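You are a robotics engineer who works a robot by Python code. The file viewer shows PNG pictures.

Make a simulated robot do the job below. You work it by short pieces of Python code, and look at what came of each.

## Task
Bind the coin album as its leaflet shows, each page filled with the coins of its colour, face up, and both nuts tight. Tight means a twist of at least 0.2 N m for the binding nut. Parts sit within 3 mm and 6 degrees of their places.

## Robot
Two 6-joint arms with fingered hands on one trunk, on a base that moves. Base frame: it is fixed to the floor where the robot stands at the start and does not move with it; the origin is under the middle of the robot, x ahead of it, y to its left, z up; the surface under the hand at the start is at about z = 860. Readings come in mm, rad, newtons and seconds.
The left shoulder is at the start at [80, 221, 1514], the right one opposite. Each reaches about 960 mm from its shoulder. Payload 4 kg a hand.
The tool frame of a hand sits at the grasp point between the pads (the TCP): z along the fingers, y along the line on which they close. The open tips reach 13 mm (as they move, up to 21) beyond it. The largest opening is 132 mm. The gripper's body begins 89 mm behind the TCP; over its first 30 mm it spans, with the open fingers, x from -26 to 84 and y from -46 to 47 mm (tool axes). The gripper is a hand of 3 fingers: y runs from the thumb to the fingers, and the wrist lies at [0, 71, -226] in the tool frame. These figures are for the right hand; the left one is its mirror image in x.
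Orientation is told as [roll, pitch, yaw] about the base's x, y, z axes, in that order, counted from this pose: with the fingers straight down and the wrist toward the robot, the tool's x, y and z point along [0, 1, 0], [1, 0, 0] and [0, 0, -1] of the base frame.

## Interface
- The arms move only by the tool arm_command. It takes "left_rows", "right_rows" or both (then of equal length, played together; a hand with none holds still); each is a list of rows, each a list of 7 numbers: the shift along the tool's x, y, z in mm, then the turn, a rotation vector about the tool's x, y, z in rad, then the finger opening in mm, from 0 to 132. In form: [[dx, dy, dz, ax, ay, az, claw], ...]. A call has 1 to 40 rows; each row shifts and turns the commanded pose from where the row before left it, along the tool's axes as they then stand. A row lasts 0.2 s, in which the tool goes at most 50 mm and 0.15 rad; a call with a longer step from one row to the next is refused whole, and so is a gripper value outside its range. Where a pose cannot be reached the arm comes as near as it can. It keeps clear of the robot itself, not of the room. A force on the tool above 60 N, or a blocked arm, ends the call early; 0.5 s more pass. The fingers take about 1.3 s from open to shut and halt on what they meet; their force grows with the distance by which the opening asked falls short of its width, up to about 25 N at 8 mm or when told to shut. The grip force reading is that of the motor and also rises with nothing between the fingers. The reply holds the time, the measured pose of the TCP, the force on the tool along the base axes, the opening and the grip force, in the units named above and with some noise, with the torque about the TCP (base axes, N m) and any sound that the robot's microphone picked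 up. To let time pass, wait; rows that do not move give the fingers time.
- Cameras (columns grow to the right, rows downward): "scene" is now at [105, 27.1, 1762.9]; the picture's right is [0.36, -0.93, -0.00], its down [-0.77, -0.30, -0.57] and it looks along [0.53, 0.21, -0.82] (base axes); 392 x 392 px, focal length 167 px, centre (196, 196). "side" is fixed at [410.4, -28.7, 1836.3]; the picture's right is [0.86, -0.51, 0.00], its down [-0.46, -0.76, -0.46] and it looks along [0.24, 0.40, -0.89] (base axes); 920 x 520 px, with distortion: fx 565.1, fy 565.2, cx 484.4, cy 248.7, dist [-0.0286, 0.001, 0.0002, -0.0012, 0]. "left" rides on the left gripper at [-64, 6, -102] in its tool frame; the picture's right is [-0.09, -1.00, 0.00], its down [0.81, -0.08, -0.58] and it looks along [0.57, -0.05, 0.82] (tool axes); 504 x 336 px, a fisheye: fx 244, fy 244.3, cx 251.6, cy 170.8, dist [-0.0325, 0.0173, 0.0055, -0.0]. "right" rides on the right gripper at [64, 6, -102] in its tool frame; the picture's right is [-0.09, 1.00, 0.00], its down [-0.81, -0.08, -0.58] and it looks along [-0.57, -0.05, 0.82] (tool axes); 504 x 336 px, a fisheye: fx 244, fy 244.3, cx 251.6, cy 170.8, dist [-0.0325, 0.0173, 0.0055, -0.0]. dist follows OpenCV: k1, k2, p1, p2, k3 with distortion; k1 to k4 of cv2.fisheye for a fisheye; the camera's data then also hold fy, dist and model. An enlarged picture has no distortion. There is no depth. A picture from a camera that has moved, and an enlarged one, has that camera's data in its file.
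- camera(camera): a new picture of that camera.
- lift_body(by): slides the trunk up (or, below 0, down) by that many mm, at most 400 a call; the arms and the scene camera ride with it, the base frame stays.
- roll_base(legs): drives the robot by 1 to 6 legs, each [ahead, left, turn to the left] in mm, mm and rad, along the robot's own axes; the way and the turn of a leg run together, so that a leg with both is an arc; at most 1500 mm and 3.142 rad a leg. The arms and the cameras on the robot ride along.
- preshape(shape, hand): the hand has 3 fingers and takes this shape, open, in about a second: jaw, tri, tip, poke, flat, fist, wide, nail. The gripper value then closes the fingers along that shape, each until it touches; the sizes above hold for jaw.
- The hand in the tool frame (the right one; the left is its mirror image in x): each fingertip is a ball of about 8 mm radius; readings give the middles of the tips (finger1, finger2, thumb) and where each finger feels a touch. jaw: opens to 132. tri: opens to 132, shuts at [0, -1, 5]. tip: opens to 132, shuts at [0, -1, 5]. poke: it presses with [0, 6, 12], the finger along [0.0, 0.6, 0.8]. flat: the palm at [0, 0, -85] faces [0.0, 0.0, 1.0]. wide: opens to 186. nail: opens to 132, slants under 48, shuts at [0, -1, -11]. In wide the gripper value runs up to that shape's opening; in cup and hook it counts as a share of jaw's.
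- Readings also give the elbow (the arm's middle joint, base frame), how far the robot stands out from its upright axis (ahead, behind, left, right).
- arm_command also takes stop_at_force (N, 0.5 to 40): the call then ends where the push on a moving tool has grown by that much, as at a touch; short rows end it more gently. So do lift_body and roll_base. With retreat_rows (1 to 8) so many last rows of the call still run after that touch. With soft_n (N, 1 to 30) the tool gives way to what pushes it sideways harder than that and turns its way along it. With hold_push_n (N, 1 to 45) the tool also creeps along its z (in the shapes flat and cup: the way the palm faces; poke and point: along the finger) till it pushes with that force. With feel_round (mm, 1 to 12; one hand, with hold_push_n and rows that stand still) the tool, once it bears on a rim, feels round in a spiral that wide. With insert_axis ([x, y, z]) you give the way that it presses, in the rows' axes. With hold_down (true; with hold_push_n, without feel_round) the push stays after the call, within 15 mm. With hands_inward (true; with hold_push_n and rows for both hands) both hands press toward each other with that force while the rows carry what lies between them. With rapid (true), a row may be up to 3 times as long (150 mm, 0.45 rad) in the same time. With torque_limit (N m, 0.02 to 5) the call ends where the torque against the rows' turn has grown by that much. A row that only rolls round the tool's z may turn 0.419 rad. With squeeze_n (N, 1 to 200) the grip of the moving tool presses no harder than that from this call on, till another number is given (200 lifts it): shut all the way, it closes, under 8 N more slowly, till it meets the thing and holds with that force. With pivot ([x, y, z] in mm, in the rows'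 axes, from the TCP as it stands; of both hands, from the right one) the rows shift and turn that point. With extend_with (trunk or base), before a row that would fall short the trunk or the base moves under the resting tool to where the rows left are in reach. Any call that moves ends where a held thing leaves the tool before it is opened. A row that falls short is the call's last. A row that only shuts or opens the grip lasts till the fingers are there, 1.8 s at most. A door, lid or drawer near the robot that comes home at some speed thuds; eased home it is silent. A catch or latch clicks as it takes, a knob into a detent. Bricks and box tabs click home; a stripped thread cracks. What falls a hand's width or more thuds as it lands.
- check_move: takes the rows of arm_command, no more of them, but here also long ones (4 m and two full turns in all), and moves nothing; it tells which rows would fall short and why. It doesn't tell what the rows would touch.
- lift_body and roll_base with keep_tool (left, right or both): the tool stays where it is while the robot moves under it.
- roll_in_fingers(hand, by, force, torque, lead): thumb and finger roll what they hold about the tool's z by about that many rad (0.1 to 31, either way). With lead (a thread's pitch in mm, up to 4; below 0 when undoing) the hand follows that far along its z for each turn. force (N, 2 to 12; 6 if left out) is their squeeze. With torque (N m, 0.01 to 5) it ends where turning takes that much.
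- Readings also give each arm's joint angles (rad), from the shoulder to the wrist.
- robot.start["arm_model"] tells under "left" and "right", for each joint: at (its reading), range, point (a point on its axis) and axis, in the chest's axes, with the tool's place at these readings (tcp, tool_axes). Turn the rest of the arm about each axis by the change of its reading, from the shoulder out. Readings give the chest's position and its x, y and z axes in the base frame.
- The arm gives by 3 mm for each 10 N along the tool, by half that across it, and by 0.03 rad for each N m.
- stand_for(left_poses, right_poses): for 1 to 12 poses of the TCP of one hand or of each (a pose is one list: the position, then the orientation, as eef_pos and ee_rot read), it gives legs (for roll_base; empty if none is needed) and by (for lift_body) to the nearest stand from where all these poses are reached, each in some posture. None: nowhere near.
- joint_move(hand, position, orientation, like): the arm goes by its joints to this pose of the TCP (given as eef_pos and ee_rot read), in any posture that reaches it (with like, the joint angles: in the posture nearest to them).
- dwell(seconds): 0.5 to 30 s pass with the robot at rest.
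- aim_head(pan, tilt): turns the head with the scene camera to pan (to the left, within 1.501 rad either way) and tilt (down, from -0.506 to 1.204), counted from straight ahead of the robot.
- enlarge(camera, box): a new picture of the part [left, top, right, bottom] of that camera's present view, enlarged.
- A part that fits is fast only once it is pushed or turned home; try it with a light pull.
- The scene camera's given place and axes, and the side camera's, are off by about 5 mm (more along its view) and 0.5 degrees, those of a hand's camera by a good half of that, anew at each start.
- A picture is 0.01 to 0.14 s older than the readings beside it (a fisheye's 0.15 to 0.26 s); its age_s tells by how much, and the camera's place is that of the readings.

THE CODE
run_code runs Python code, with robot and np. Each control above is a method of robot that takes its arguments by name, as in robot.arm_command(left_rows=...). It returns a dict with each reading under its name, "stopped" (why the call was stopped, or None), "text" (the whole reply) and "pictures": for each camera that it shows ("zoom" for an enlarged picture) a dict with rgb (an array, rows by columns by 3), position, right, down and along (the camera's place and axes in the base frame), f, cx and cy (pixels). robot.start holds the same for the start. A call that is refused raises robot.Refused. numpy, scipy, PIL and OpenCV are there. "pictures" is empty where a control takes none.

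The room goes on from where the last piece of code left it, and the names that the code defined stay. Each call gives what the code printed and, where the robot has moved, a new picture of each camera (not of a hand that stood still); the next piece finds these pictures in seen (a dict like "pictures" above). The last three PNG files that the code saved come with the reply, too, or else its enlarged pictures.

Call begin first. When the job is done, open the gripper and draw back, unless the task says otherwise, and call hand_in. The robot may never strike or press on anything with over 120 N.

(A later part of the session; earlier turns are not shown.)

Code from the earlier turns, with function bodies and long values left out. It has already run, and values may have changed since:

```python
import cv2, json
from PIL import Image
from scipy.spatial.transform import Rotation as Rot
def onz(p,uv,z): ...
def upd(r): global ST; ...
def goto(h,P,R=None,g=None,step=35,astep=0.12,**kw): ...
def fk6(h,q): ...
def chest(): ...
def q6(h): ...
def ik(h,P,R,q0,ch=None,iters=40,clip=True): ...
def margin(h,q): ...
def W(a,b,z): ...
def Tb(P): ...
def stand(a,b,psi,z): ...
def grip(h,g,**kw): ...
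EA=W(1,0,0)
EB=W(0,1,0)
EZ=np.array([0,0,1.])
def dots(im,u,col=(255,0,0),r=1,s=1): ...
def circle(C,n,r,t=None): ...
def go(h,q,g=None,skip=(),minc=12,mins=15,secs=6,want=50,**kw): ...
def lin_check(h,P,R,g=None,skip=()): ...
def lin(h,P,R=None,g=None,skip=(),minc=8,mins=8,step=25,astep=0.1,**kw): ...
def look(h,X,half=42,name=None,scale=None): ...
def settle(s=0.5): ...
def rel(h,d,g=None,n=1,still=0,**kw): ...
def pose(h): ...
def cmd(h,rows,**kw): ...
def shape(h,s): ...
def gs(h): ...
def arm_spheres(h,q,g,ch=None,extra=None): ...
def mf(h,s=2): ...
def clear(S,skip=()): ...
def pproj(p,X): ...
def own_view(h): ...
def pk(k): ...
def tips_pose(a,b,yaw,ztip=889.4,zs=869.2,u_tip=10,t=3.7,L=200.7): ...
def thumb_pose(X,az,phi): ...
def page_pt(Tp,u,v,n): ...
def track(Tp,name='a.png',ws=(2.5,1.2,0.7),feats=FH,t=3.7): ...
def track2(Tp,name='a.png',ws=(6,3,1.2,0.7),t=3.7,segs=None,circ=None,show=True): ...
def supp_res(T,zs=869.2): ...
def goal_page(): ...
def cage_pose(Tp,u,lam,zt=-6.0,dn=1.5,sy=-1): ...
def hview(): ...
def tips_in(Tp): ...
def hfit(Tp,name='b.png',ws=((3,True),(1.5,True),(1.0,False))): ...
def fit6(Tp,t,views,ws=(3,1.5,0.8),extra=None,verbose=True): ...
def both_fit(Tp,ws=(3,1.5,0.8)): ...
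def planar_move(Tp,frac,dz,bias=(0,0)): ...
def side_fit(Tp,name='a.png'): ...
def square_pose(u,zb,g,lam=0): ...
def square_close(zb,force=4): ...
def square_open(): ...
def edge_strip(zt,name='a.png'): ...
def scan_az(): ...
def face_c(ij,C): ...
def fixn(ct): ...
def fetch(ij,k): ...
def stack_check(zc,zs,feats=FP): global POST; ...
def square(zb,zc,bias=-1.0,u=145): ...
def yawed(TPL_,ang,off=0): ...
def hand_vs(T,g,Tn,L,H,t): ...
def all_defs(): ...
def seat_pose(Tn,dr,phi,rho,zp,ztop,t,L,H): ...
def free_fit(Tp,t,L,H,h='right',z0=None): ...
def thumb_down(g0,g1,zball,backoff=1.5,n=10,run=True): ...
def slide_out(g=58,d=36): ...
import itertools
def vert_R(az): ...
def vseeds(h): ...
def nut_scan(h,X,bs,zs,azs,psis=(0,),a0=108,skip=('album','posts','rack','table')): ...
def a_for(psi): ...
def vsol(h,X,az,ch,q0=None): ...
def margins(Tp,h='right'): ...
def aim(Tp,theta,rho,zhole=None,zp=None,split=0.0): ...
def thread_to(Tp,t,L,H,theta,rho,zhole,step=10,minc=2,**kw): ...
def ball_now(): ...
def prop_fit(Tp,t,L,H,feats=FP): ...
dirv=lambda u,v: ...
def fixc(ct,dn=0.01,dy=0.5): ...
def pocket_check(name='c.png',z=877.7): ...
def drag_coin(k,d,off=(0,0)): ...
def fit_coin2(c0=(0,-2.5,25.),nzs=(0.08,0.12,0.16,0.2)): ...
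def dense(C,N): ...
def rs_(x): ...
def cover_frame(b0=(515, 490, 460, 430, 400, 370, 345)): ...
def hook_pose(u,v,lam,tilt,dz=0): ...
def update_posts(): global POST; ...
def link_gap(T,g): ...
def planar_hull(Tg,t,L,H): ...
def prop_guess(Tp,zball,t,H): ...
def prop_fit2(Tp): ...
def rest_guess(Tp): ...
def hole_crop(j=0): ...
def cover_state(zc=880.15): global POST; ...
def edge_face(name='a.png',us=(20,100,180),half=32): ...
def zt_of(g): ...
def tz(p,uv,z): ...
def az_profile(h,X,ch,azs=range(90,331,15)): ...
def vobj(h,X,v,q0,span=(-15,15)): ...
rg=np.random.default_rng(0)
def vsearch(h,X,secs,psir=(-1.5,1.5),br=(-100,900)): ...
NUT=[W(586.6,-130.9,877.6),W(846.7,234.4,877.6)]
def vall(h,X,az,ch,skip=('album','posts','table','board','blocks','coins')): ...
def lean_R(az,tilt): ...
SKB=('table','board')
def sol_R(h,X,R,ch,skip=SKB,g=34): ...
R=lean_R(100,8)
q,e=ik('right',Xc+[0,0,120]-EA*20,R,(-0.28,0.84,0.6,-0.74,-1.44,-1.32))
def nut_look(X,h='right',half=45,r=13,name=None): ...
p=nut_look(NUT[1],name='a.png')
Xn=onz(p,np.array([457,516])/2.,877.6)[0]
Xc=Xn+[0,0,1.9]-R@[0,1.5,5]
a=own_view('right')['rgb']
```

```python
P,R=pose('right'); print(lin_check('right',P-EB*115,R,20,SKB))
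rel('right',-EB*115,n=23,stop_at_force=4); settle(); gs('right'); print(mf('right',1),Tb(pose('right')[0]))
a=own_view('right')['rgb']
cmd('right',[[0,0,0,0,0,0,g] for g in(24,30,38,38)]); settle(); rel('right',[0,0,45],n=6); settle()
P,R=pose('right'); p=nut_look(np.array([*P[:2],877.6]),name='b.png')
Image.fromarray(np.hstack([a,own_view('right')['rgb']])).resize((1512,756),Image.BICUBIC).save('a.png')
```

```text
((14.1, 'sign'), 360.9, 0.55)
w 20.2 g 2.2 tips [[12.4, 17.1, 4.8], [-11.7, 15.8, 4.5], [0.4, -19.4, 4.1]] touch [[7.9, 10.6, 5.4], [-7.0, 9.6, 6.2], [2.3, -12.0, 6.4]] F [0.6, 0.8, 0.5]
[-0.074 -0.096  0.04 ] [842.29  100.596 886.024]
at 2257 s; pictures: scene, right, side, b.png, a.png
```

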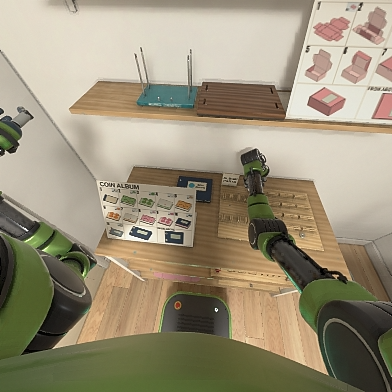

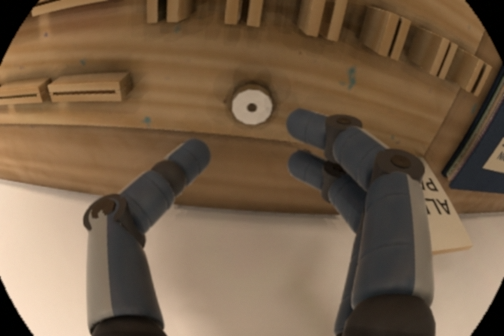

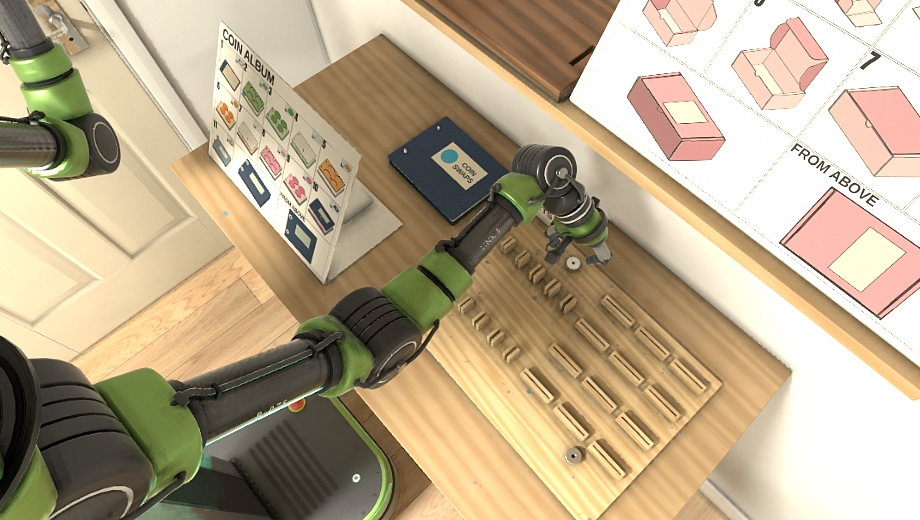

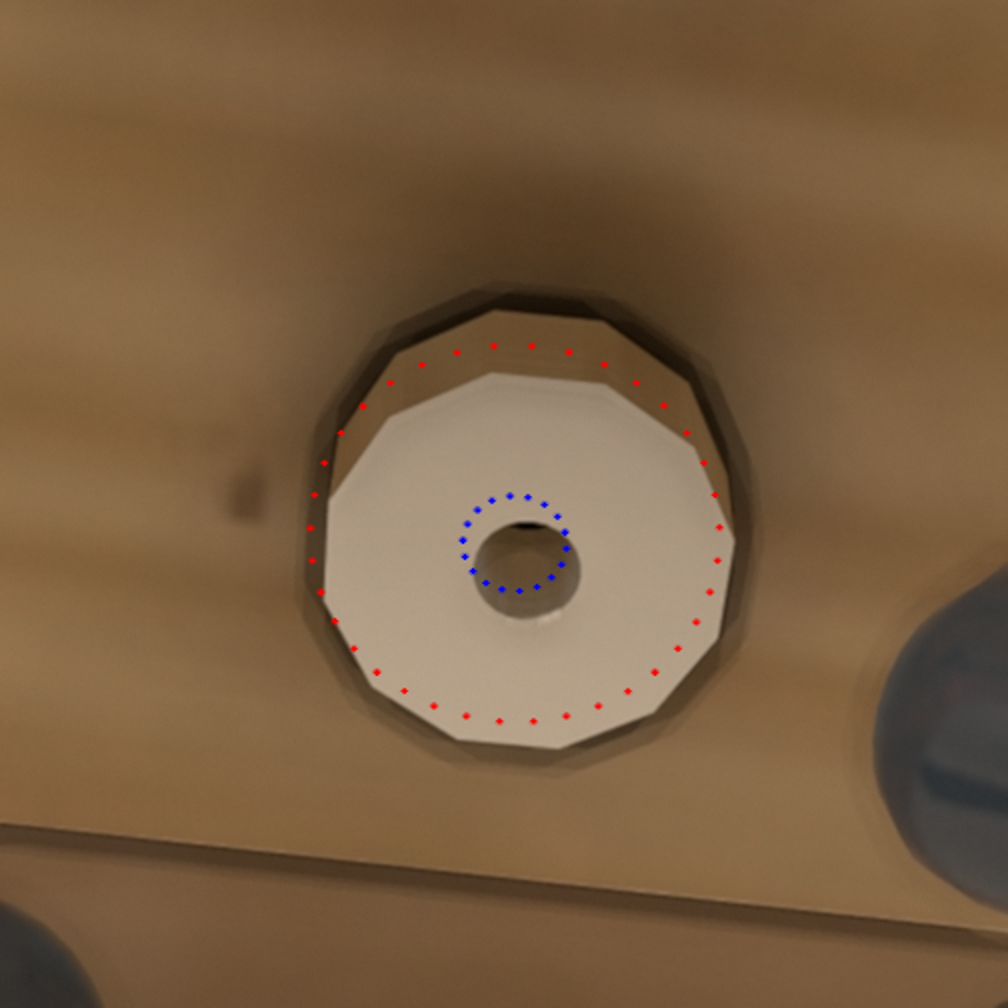

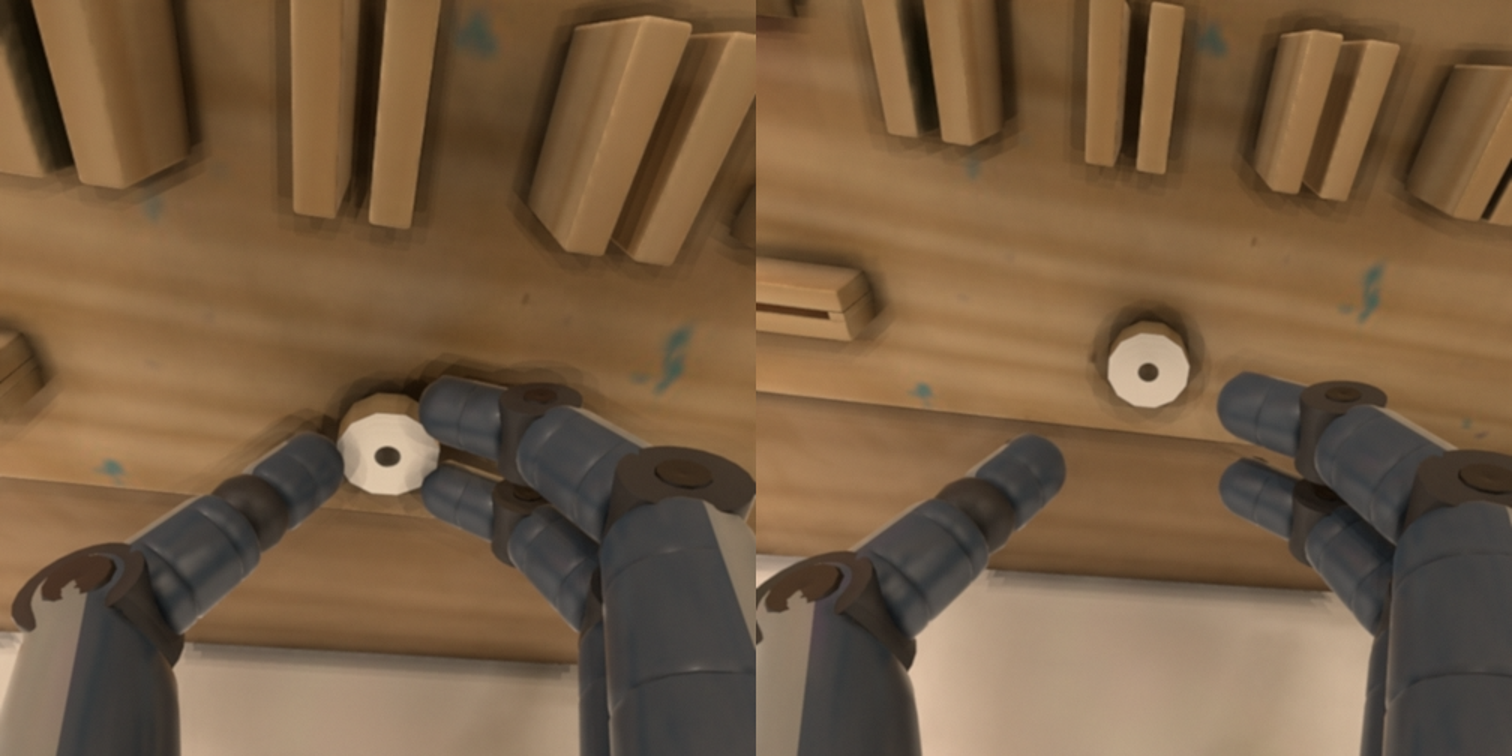

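```python
Xn=onz(p,np.array([527,570])/2.,877.6)[0]; print(Tb(Xn))
R=vert_R(110); print(lin('right',Xn+[0,0,50],R,38,skip=SKB,step=10,astep=0.05))
shape('right','nail'); grip('right',38); settle(); gs('right')
print(lin('right',Xn+[0,0,12]-R[:,1]*0.5,R,38,skip=SKB,minc=0,step=8)); settle()
p=nut_look(Xn,name='b.png')
Image.fromarray(own_view('right')['rgb']).resize((1008,1008),Image.BICUBIC).save('a.png')
```

```text
[843.355 100.945 877.6  ]
((30.4, 'blocks'), 375.1, 0.53)
w 39.0 g 0.0 tips [[11.8, 26.9, -10.8], [-12.3, 26.7, -11.5], [-0.2, -28.0, -12.1]] touch None F [-0.3, -0.1, 0.9]
((14.1, 'blocks'), 375.6, 0.6)
at 2264 s; pictures: scene, right, side, b.png, a.png
```

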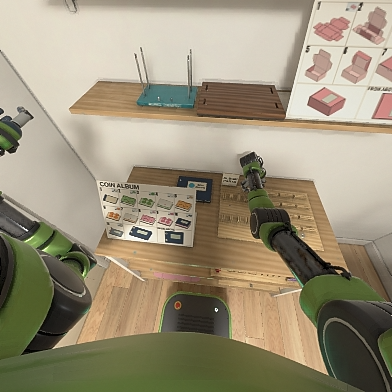

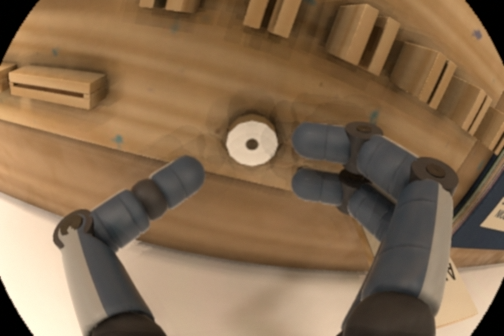

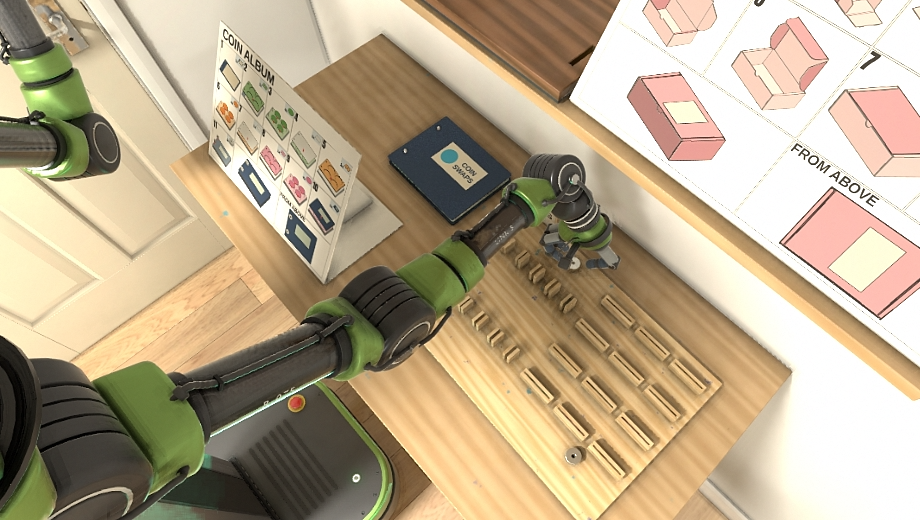

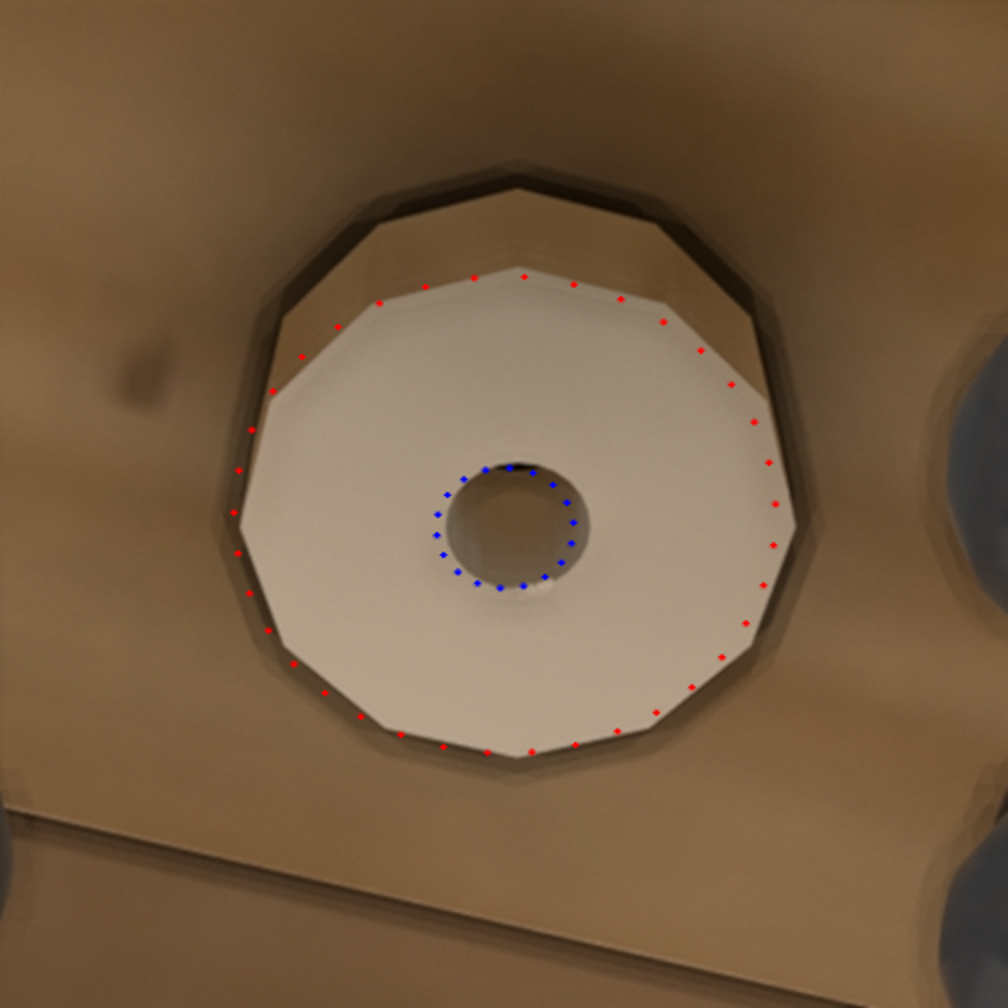

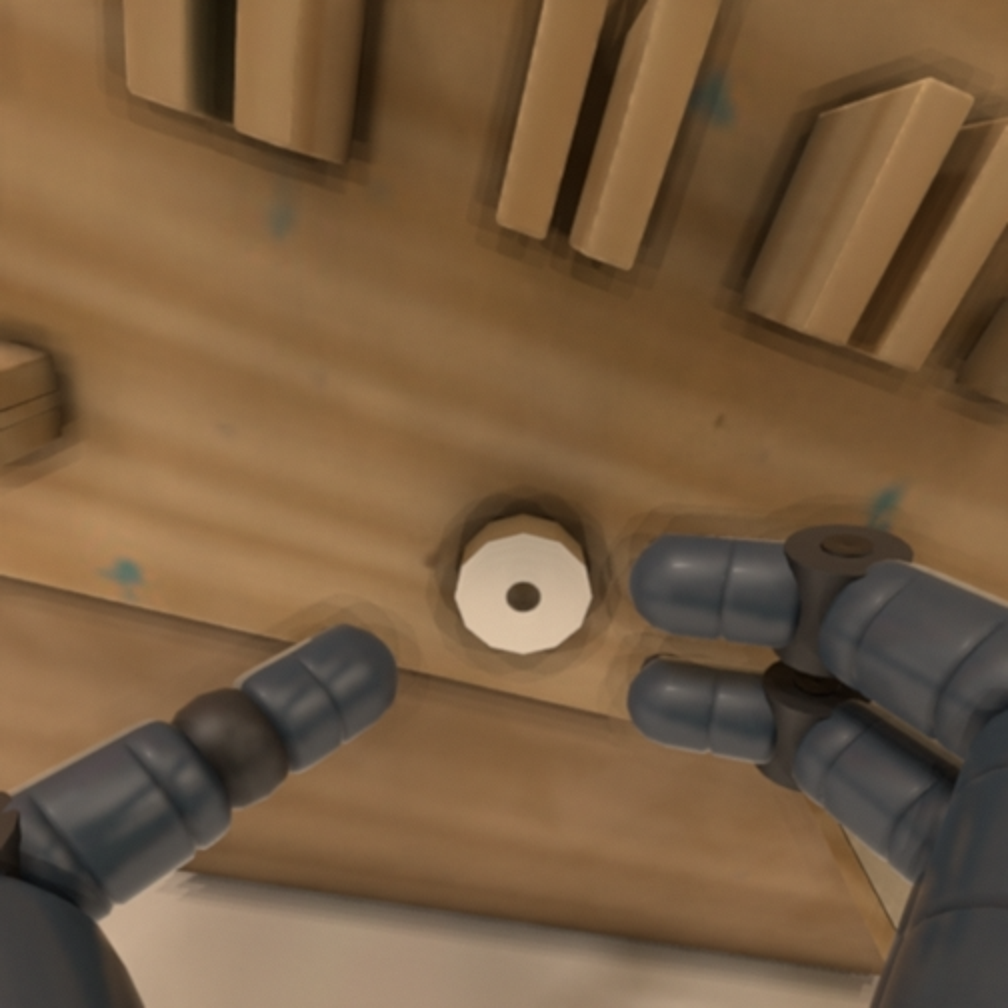

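```python
Xn=onz(p,np.array([518,525])/2.,877.6)[0]; print(Tb(Xn))
goto('right',Xn+[0,0,-1]-R[:,1]*0.5,R,38,step=5,stop_at_force=2); settle()
r=rel('right',[0,0,-14],n=14,stop_at_force=2); settle(); print(Tb(pose('right')[0]),mf('right',1)); gs('right')
Image.fromarray(own_view('right')['rgb']).resize((1008,1008),Image.BICUBIC).save('a.png')
```

```text
[842.991 101.502 877.6  ]
STOPPED stopped in row 13 (right hand): the force on the tool changed by as much as was asked; the commanded pose now lies on the row's line, as far along as the tool got
[844.664 100.892 869.4  ] [1.172 0.539 1.56 ]
w 37.6 g 0.0 tips [[11.8, 26.9, -10.8], [-12.3, 26.7, -11.5], [-0.2, -28.0, -12.1]] touch [None, None, [0.2, -27.6, -1.0]] F [1.2, 1.4, 1.0]
at 2270 s; pictures: scene, right, side, a.png
```

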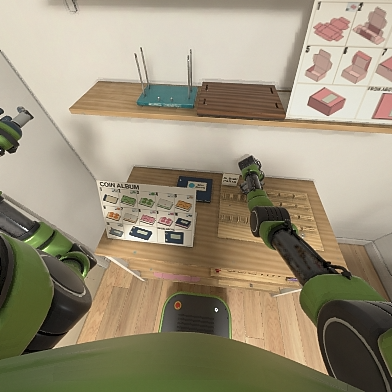

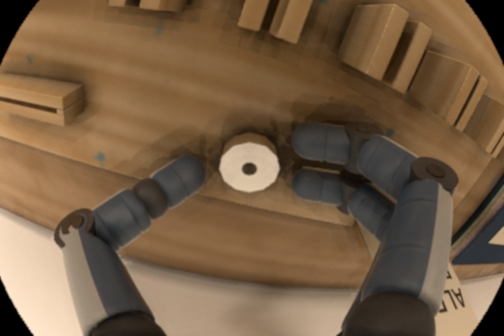

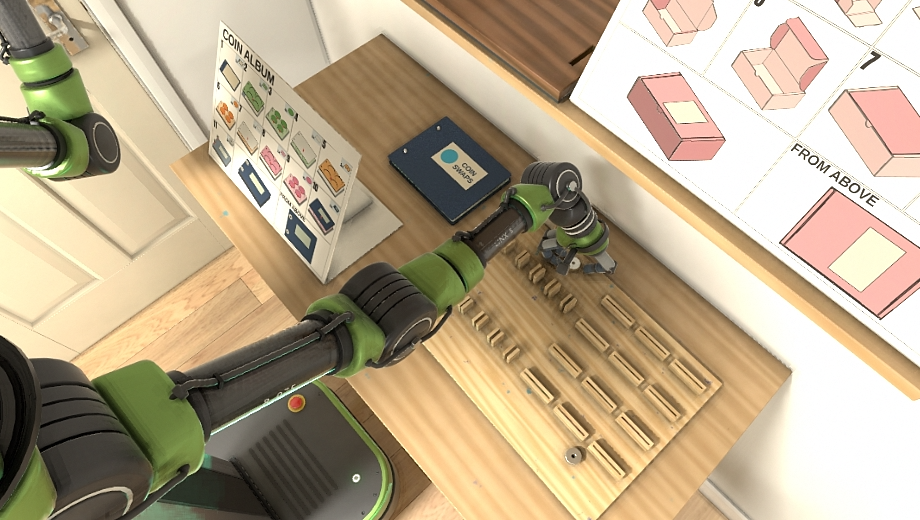

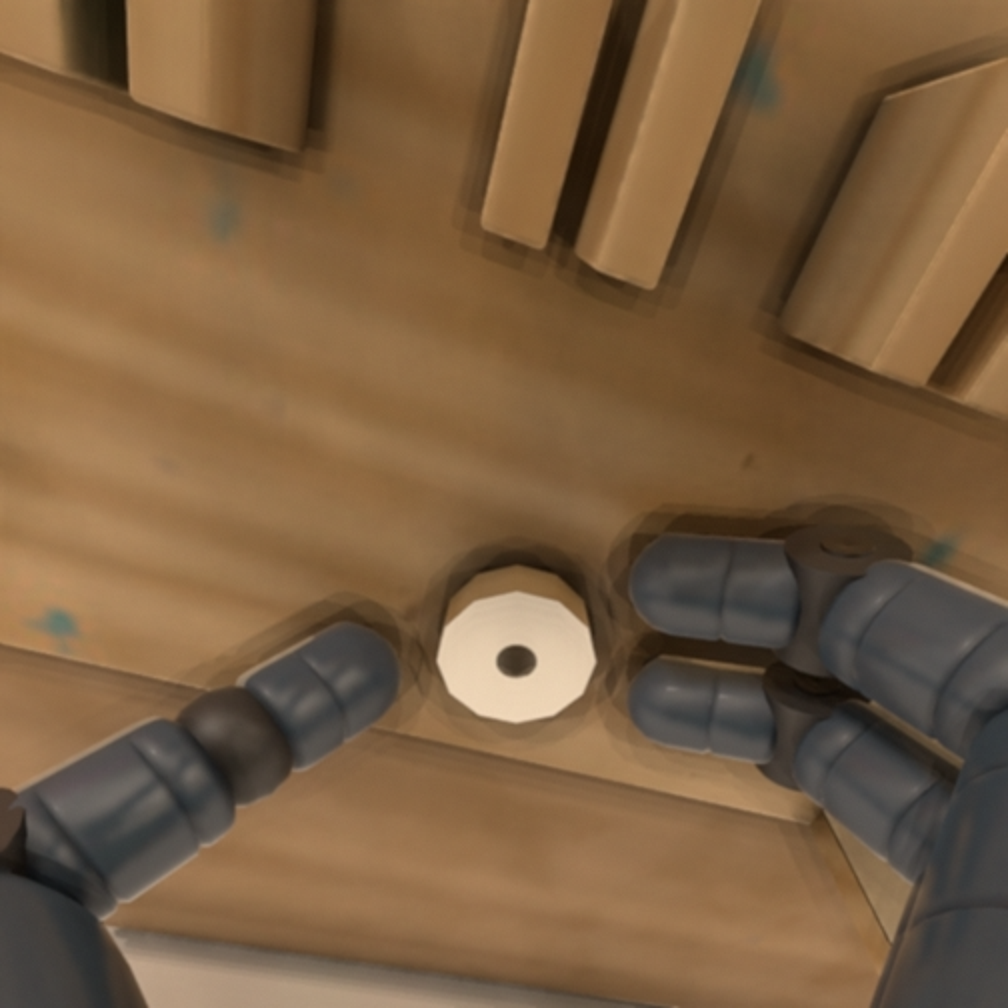

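```python
r=cmd('right',[[0,0,0,0,0,0,38]]*2,hold_push_n=3)
r=cmd('right',[[0,0,0,0,0,0,0]]*2,hold_push_n=3,squeeze_n=5); settle(); gs('right'); print(Tb(pose('right')[0]),mf('right',1))
a=own_view('right')['rgb']
rel('right',[0,0,16],n=2); settle(); gs('right'); print(mf('right',2))
Image.fromarray(np.hstack([a,own_view('right')['rgb']])).resize((1512,756),Image.BICUBIC).save('a.png')
P,R=pose('right'); p=nut_look(P+R@[0,0.5,-10],name='b.png')
```

```text
w 16.6 g 4.4 tips [[12.6, 17.5, -11.0], [-12.1, 14.6, -10.2], [0.2, -18.4, -12.0]] touch [[6.5, 13.2, -10.9], [-7.0, 9.9, -10.5], [-0.5, -12.1, -8.3]] F [0.0, -1.6, 2.3]
[844.08  101.027 866.8  ] [ 0.626 -0.843  2.01 ]
w 16.6 g 5.0 tips [[12.6, 17.5, -11.0], [-12.1, 14.6, -10.2], [-0.7, -16.7, -11.8]] touch [[7.3, 12.7, -11.0], [-7.3, 9.6, -10.8], [0.1, -9.9, -12.0]] F [0.2, 0.9, -0.2]
[-0.012 -0.141 -0.09 ]
at 2278 s; pictures: scene, right, side, a.png, b.png
```

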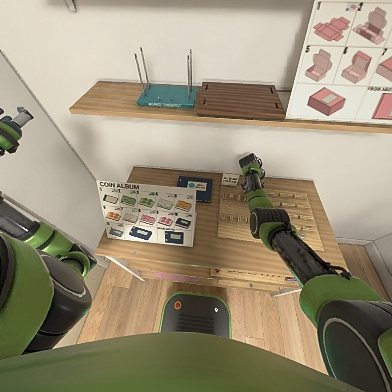

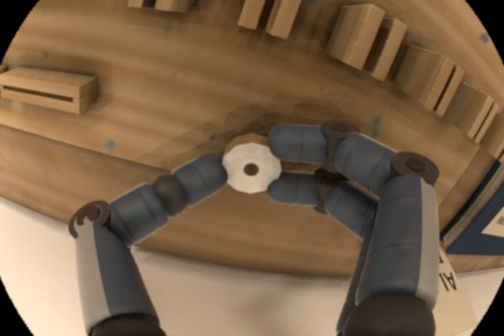

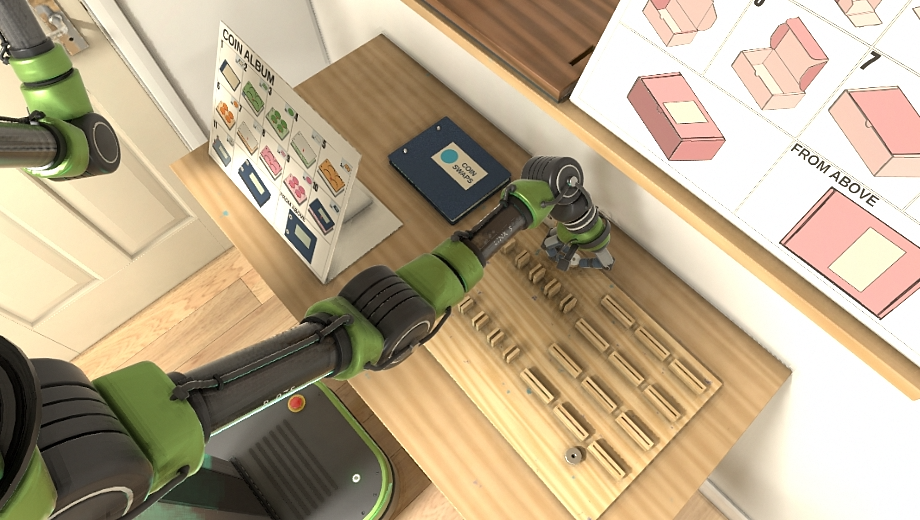

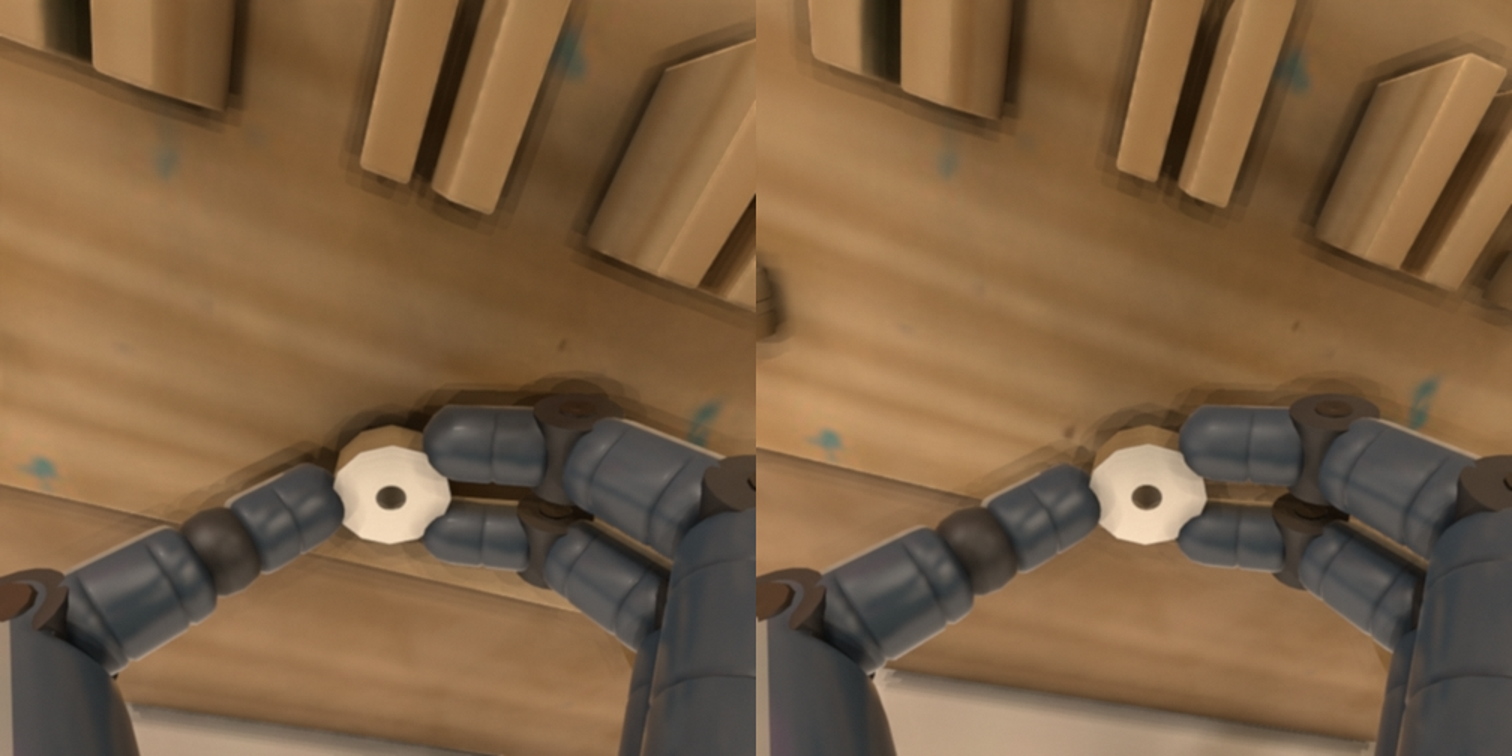

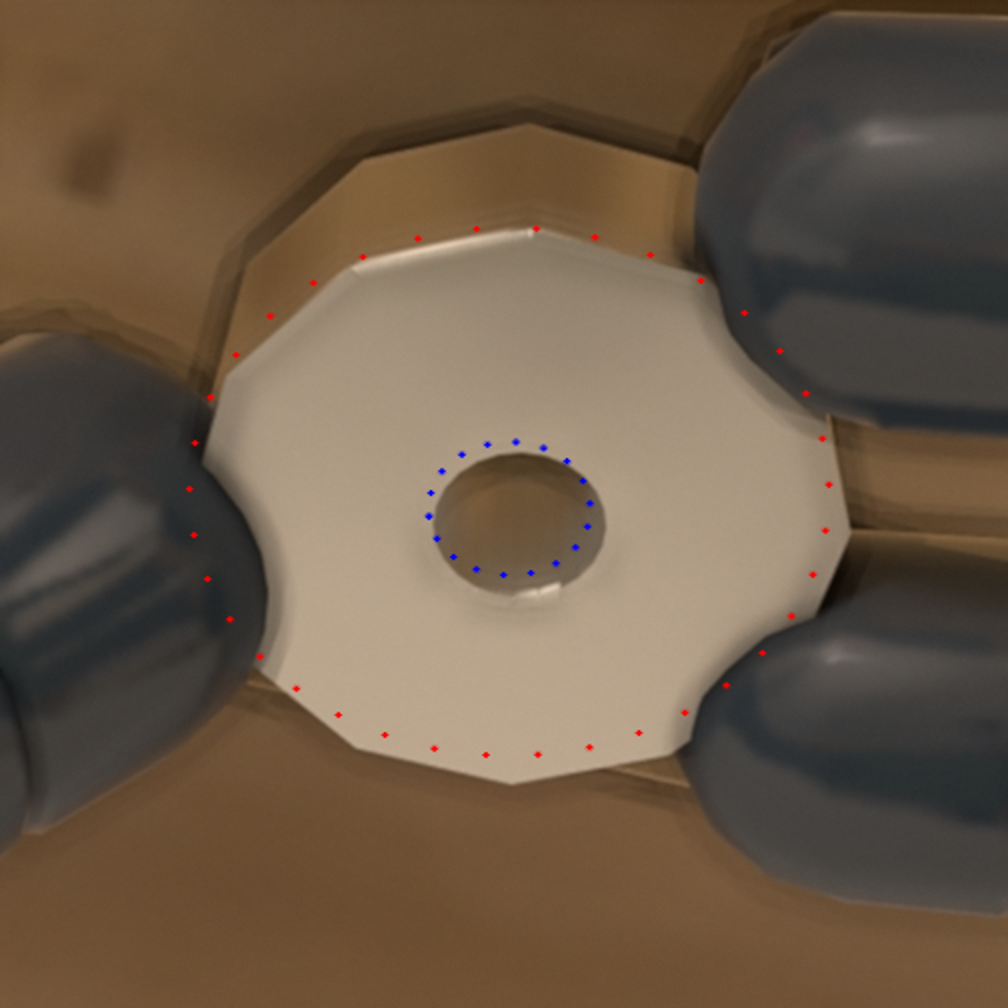

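```python
SKT=('table','board')
chN=stand(a_for(1.25)-3,60,1.25,1270)
qh=q6('right')
for a_,b_,z_ in [(690,330,860),(660,330,860),(620,330,860),(705,400,860),(705,440,860),(835,300,860),(843,100,868.6),(930,230,860),(930,100,860),(700,200,868.6),(700,120,868.6)]:
    X=W(a_,b_,z_+10); s=''
    for az in(240,255,270,285):
        q,e=ik('right',X,vert_R(az),(0.6,1.0,0.8,0.6,-1.45,2.1),chN); s+=' %d:%s'%(az,'--' if e>2e-3 else '%.2f/%s'%(margin('right',q),clear(arm_spheres('right',q,38,chN),SKT)))
    q,e=ik('right',X,vert_R(110),qh); print(a_,b_,s,'| here','--' if e>2e-3 else (round(margin('right',q),2),clear(arm_spheres('right',q,38),SKT)))
for az in (90,100,110,120):
    q,e=ik('right',NUT[0]-[0,0,8],vert_R(az),qh); print(az,e<2e-3,q.round(2),round(margin('right',q),2),clear(arm_spheres('right',q,38),SKT))
```

```text
690 330  240:0.26/(7.5, 'blocks') 255:0.31/(6.6, 'blocks') 270:0.20/(8.2, 'blocks') 285:0.07/(6.6, 'blocks') | here (0.24, (-18.9, 'leaflet'))
660 330  240:0.22/(7.5, 'blocks') 255:0.30/(6.6, 'blocks') 270:0.19/(8.2, 'blocks') 285:0.07/(6.6, 'blocks') | here (0.19, (-22.3, 'leaflet'))
620 330  240:0.17/(7.5, 'blocks') 255:0.30/(6.6, 'blocks') 270:0.19/(8.2, 'blocks') 285:0.07/(6.6, 'blocks') | here (0.13, (-33.6, 'leaflet'))
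705 400  240:0.18/(-0.5, 'album') 255:0.40/(8.4, 'album') 270:0.30/(5.9, 'album') 285:0.18/(-2.6, 'album') | here (0.27, (-34.3, 'leaflet'))
705 440  240:0.14/(-0.5, 'album') 255:0.37/(6.4, 'leafbase') 270:0.36/(5.9, 'album') 285:0.24/(-2.6, 'album') | here (0.3, (-35.0, 'leaflet'))
835 300  240:0.46/(-18.3, 'album') 255:0.37/(-18.3, 'album') 270:0.25/(-18.3, 'album') 285:0.12/(-18.3, 'album') | here --
843 100  240:0.25/(8.3, 'blocks') 255:0.13/(15.4, 'blocks') 270:-- 285:-- | here (0.64, (12.8, 'blocks'))
930 230  240:0.53/(-13.6, 'wall') 255:0.42/(-22.0, 'wall') 270:0.30/(-26.0, 'wall') 285:0.18/(-25.2, 'wall') | here --
930 100  240:0.40/(-13.6, 'wall') 255:0.28/(-22.1, 'wall') 270:0.15/(-26.0, 'wall') 285:0.03/(-25.2, 'wall') | here --
700 200  240:0.24/(-23.7, 'blocks') 255:0.13/(-23.7, 'blocks') 270:0.00/(-23.7, 'blocks') 285:-- | here (0.33, (-23.7, 'blocks'))
700 120  240:0.14/(-23.7, 'blocks') 255:0.02/(-23.7, 'blocks') 270:-- 285:-- | here (0.41, (-23.7, 'blocks'))
90 True [ 0.45  0.17  1.65 -0.62 -1.49 -2.08] 0.52 (2.3, 'coins')
100 True [ 0.47  0.15  1.68 -0.55 -1.39 -2.24] 0.61 (8.1, 'coins')
110 True [ 0.49  0.12  1.71 -0.46 -1.31 -2.41] 0.6 (2.0, 'coins')
120 True [ 0.51  0.1   1.74 -0.36 -1.24 -2.59] 0.41 (-3.5, 'coins')
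at 2278 s; pictures: none, as the robot has not moved
```

```python
rel('right',[0,0,64],n=8); settle(); gs('right')
from scipy.optimize import least_squares
def nut_fit(p,h='right',x0=(0,0.5,-11.5),name='b.png',ph0=None,fit_tilt=True):
    # fits the top dodecagon's visible sides and the bore to the picture, in the tool frame
    P,R=pose(h); g=cv2.GaussianBlur(p['rgb'].astype(np.float32),(0,0),1.0).sum(2); gx=cv2.Sobel(g,cv2.CV_32F,1,0)/8; gy=cv2.Sobel(g,cv2.CV_32F,0,1)/8
    return g
P,R=pose('right')
uv=np.array([(533,229),(352,269),(225,378),(357,747),(513,783),(672,754),(850,532),(531,124),(362,160)])/2.
def nut_pts(x,ks,zs,r=13.1):
    Q=Rot.from_rotvec([x[3],x[4],0]).as_matrix(); an=x[5]+np.array(ks)*np.pi/6
    return x[:3]+np.c_[r*np.cos(an),r*np.sin(an),zs]@Q.T
p=nut_look(P+R@[0,0.5,-10],name='b.png')
ks=[0,-1,-2,-5,-6,-7,3,0,-1]; zs=[0]*7+[9,9]
f=lambda x:(pproj(p,P+nut_pts(x,ks,zs)@R.T)-uv).ravel()
s=least_squares(f,[0,0,-11,0,0,0]); print(s.x[:3].round(2),np.degrees(s.x[3:]).round(1),s.fun.round(1))
r=upd(robot.aim_head(pan=1.5,tilt=0.6)); Image.fromarray(robot.camera(camera='scene')['pictures']['scene']['rgb']).resize((900,900)).save('a.png')
r=upd(robot.aim_head(pan=0.1,tilt=0.95))
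```

```text
w 16.8 g 5.3 tips [[12.6, 17.5, -11.0], [-12.1, 14.6, -10.2], [-0.7, -16.7, -11.8]] touch [[7.0, 12.7, -11.1], [-7.3, 9.9, -10.8], [-0.1, -11.2, -12.3]] F [0.2, 1.4, 0.3]
[  1.46   1.12 -13.32] [ 0.3 -0.9  7.3] [-1.1  0.6  0.2 -0.2  1.  -0.3  0.   0.4 -0.1  0.1 -0.9 -0.3  1.3  0.2 -1.  -0.4  0.5 -0.1]
at 2284 s; pictures: scene, right, side, b.png, a.png
```

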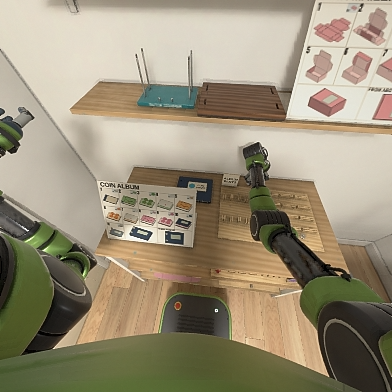

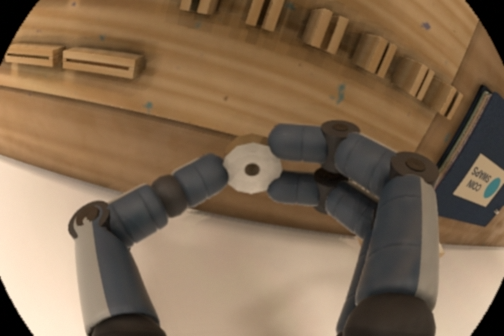

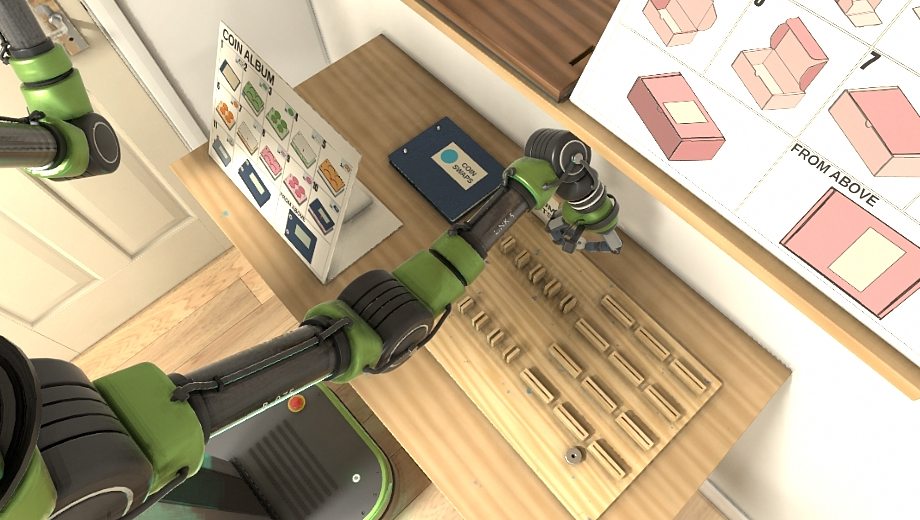

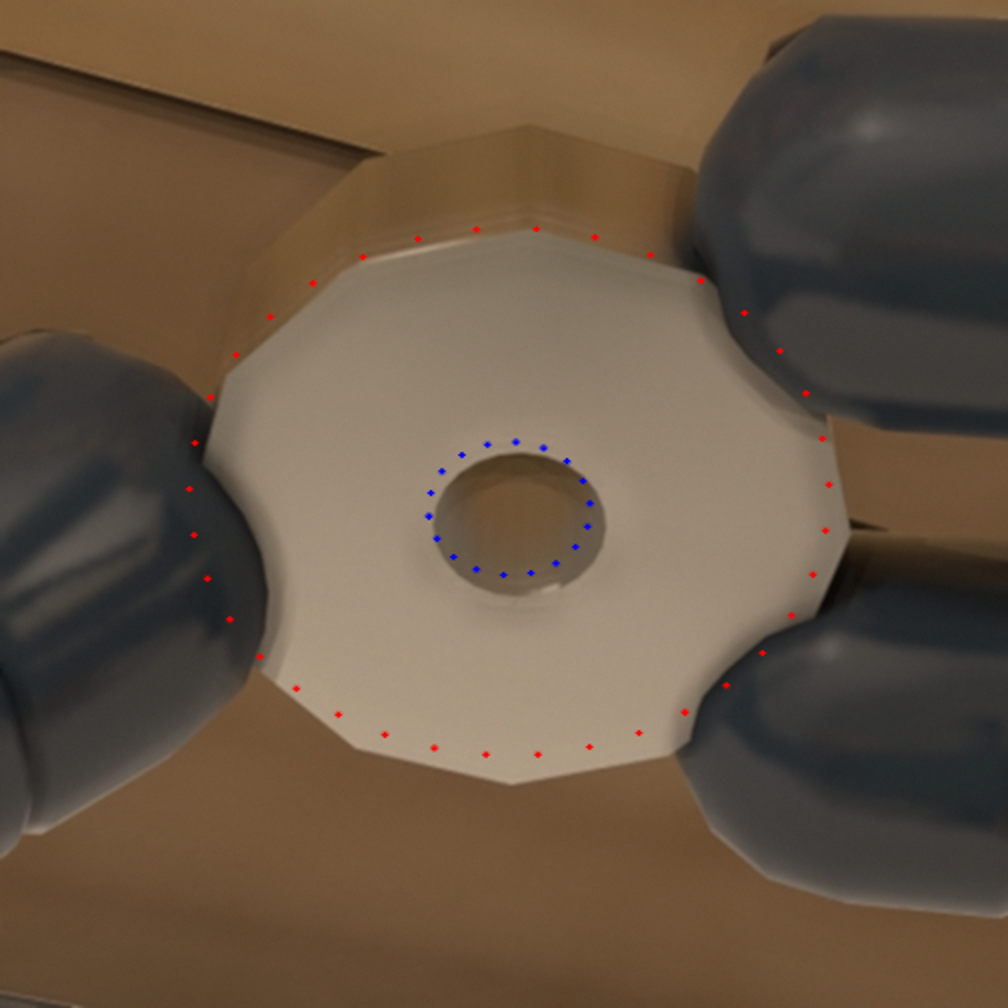

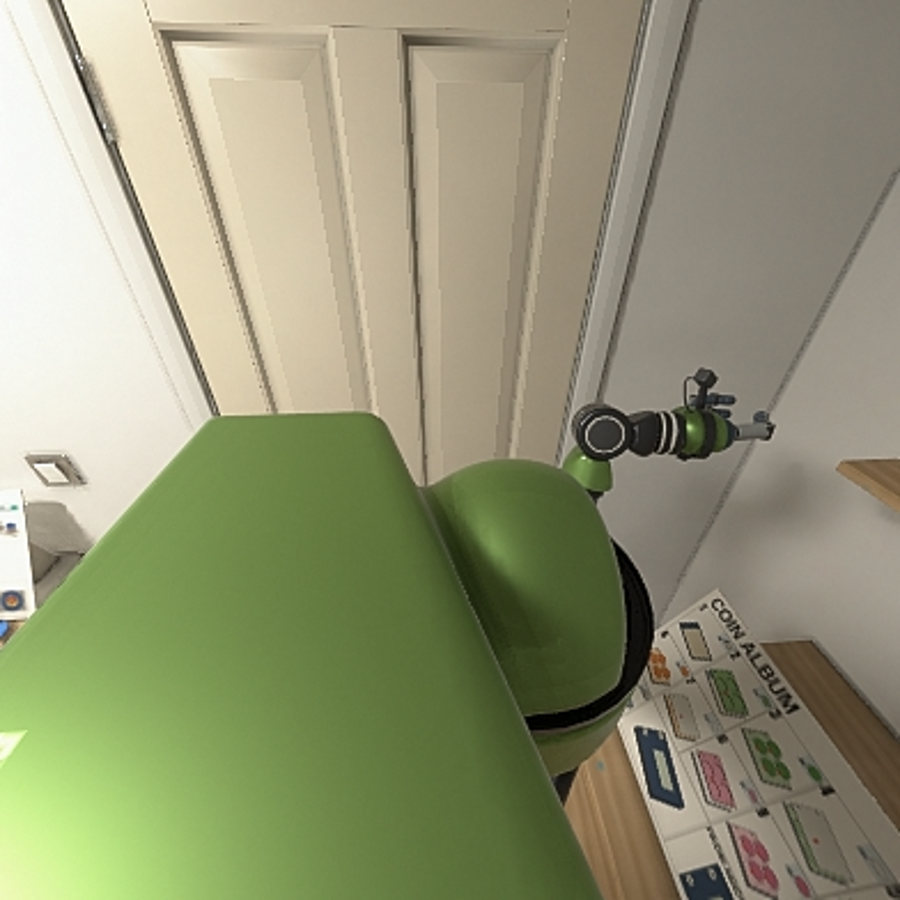

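```python
upd(robot.aim_head(pan=1.5,tilt=0.45)); pc=robot.camera(camera='scene')['pictures']['scene']; Image.fromarray(pc['rgb']).resize((980,980),Image.BICUBIC).save('a.png')
upd(robot.aim_head(pan=0.1,tilt=0.95))
for uv_ in[(13,261),(13,290),(5,250),(40,280)]:
    print(uv_,[Tb(onz(pc,np.array(uv_,float),z)[0]).round(0).tolist() for z in(1000,800,0)])
```

```text
(13, 261) [[-782.0, 1177.0, 1000.0], [-1048.0, 1384.0, 800.0], [-2111.0, 2213.0, 0.0]]
(13, 290) [[-631.0, 1000.0, 1000.0], [-854.0, 1156.0, 800.0], [-1746.0, 1783.0, 0.0]]
(5, 250) [[-903.0, 1268.0, 1000.0], [-1203.0, 1501.0, 800.0], [-2404.0, 2433.0, 0.0]]
(40, 280) [[-549.0, 1044.0, 1000.0], [-748.0, 1213.0, 800.0], [-1546.0, 1890.0, 0.0]]
at 2288 s; pictures: scene, side, a.png
```

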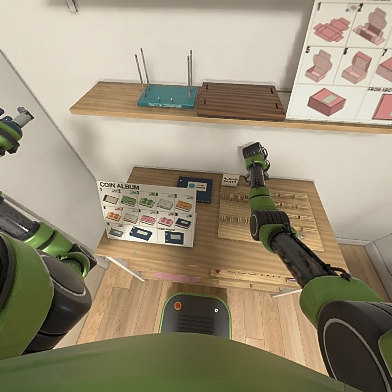

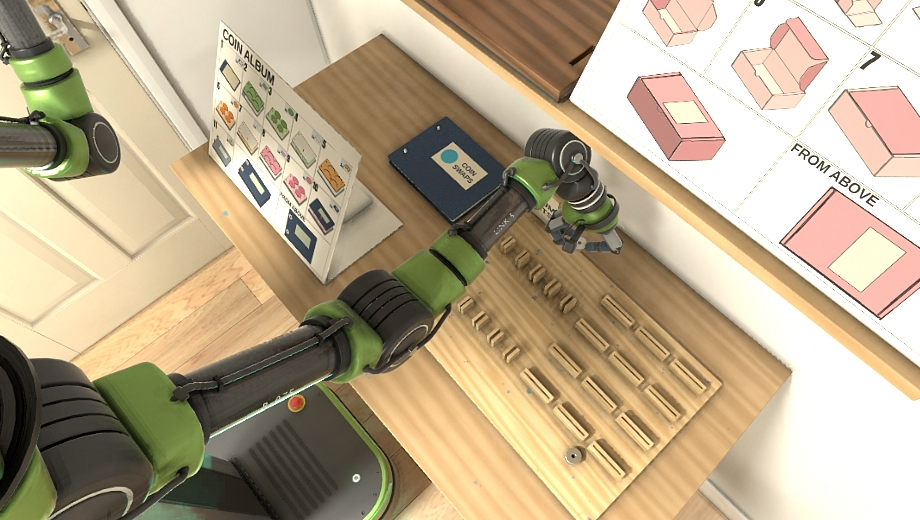

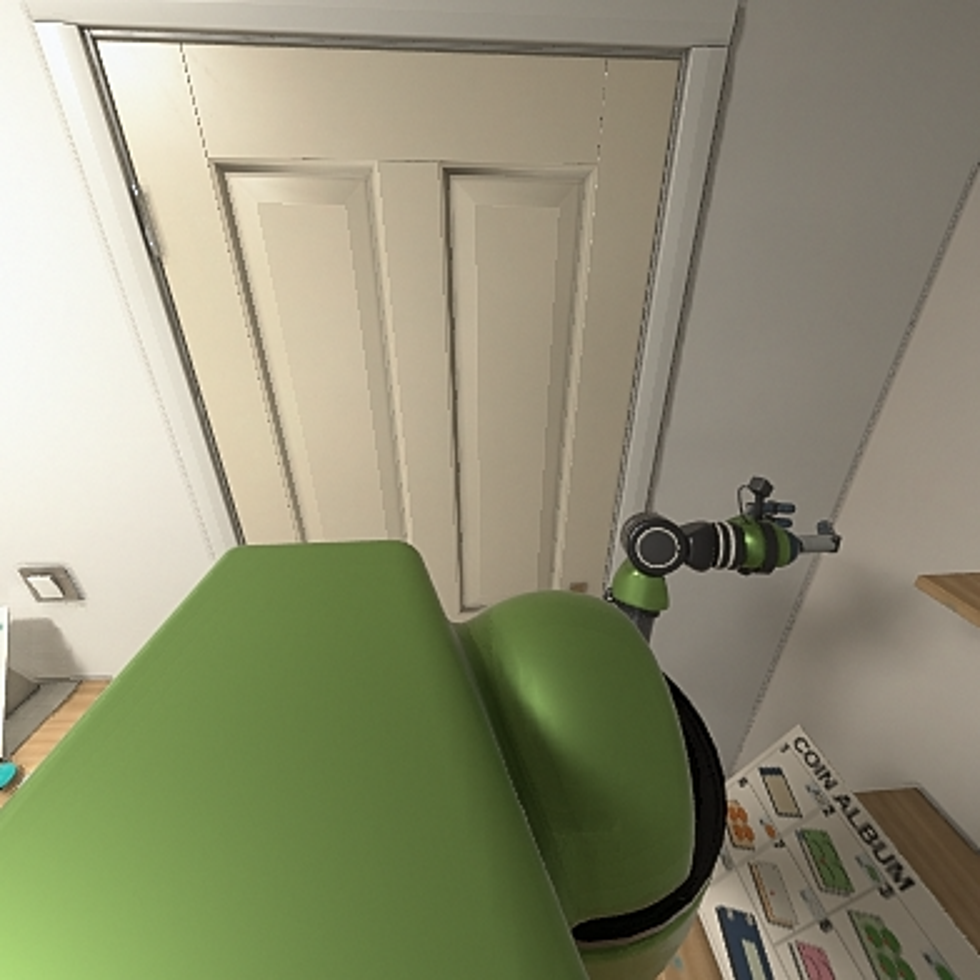

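```python
NS=(a_for(1.25)-4,60,1.25,1270); chN=stand(*NS)
path=[(108-50*t,350-290*t,0,1408) for t in np.linspace(0,1,6)]+[(58,60,ps,1408) for ps in np.linspace(0,1.25,10)]+[(NS[0],60,1.25,z) for z in(1408,1340,1270)]
out=[]
for a_,b_,z_,az,tl in itertools.product((600,660,720),(120,180,240),(980,1020),(240,255,270),(0,15)):
    q,e=ik('right',W(a_,b_,z_),lean_R(az,tl),(0.6,1.0,0.8,0.6,-1.45,2.1),chN)
    if e>2e-3 or margin('right',q)<0.2: continue
    c=min(clear(arm_spheres('right',q,20,stand(*s))) for s in path); out.append((c,a_,b_,z_,az,tl,round(margin('right',q),2),q.round(2)))
out.sort(key=lambda o:-o[0][0])
for o in out[:6]: print(o)
```

```text
((0.0, 'table'), 720, 240, 980, 240, 15, 0.22, array([ 0.91,  0.25,  2.35,  0.37, -1.79,  2.59]))
at 2288 s; pictures: none, as the robot has not moved
```

```python
chs=[stand(*s) for s in path[::2]+path[-1:]]
out=[]
for i in range(1500):
    q=np.array([rg.uniform(0.3,1.4),rg.uniform(0,1.0),rg.uniform(1.2,2.3),rg.uniform(-0.3,0.9),rg.uniform(-1.6,-0.8),rg.uniform(1.7,2.4)])
    c=min(clear(arm_spheres('right',q,20,ch)) for ch in chs)
    if c[0]>50:
        Ps=[Tb(ch[0]+ch[1]@fk6('right',q)[0]) for ch in chs]; ov=min(min(P[0]-393,P[1]+310) for P in Ps)
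        out.append((min(c[0],ov),c,round(ov),q.round(2),Ps[0].round(0),Ps[-1].round(0),Tb(chs[-1][1]@fk6('right',q)[1][:,2]).round(2)))
out.sort(key=lambda o:-o[0])
for o in out[:8]: print(o)
```

```text
at 2288 s; pictures: none, as the robot has not moved
```

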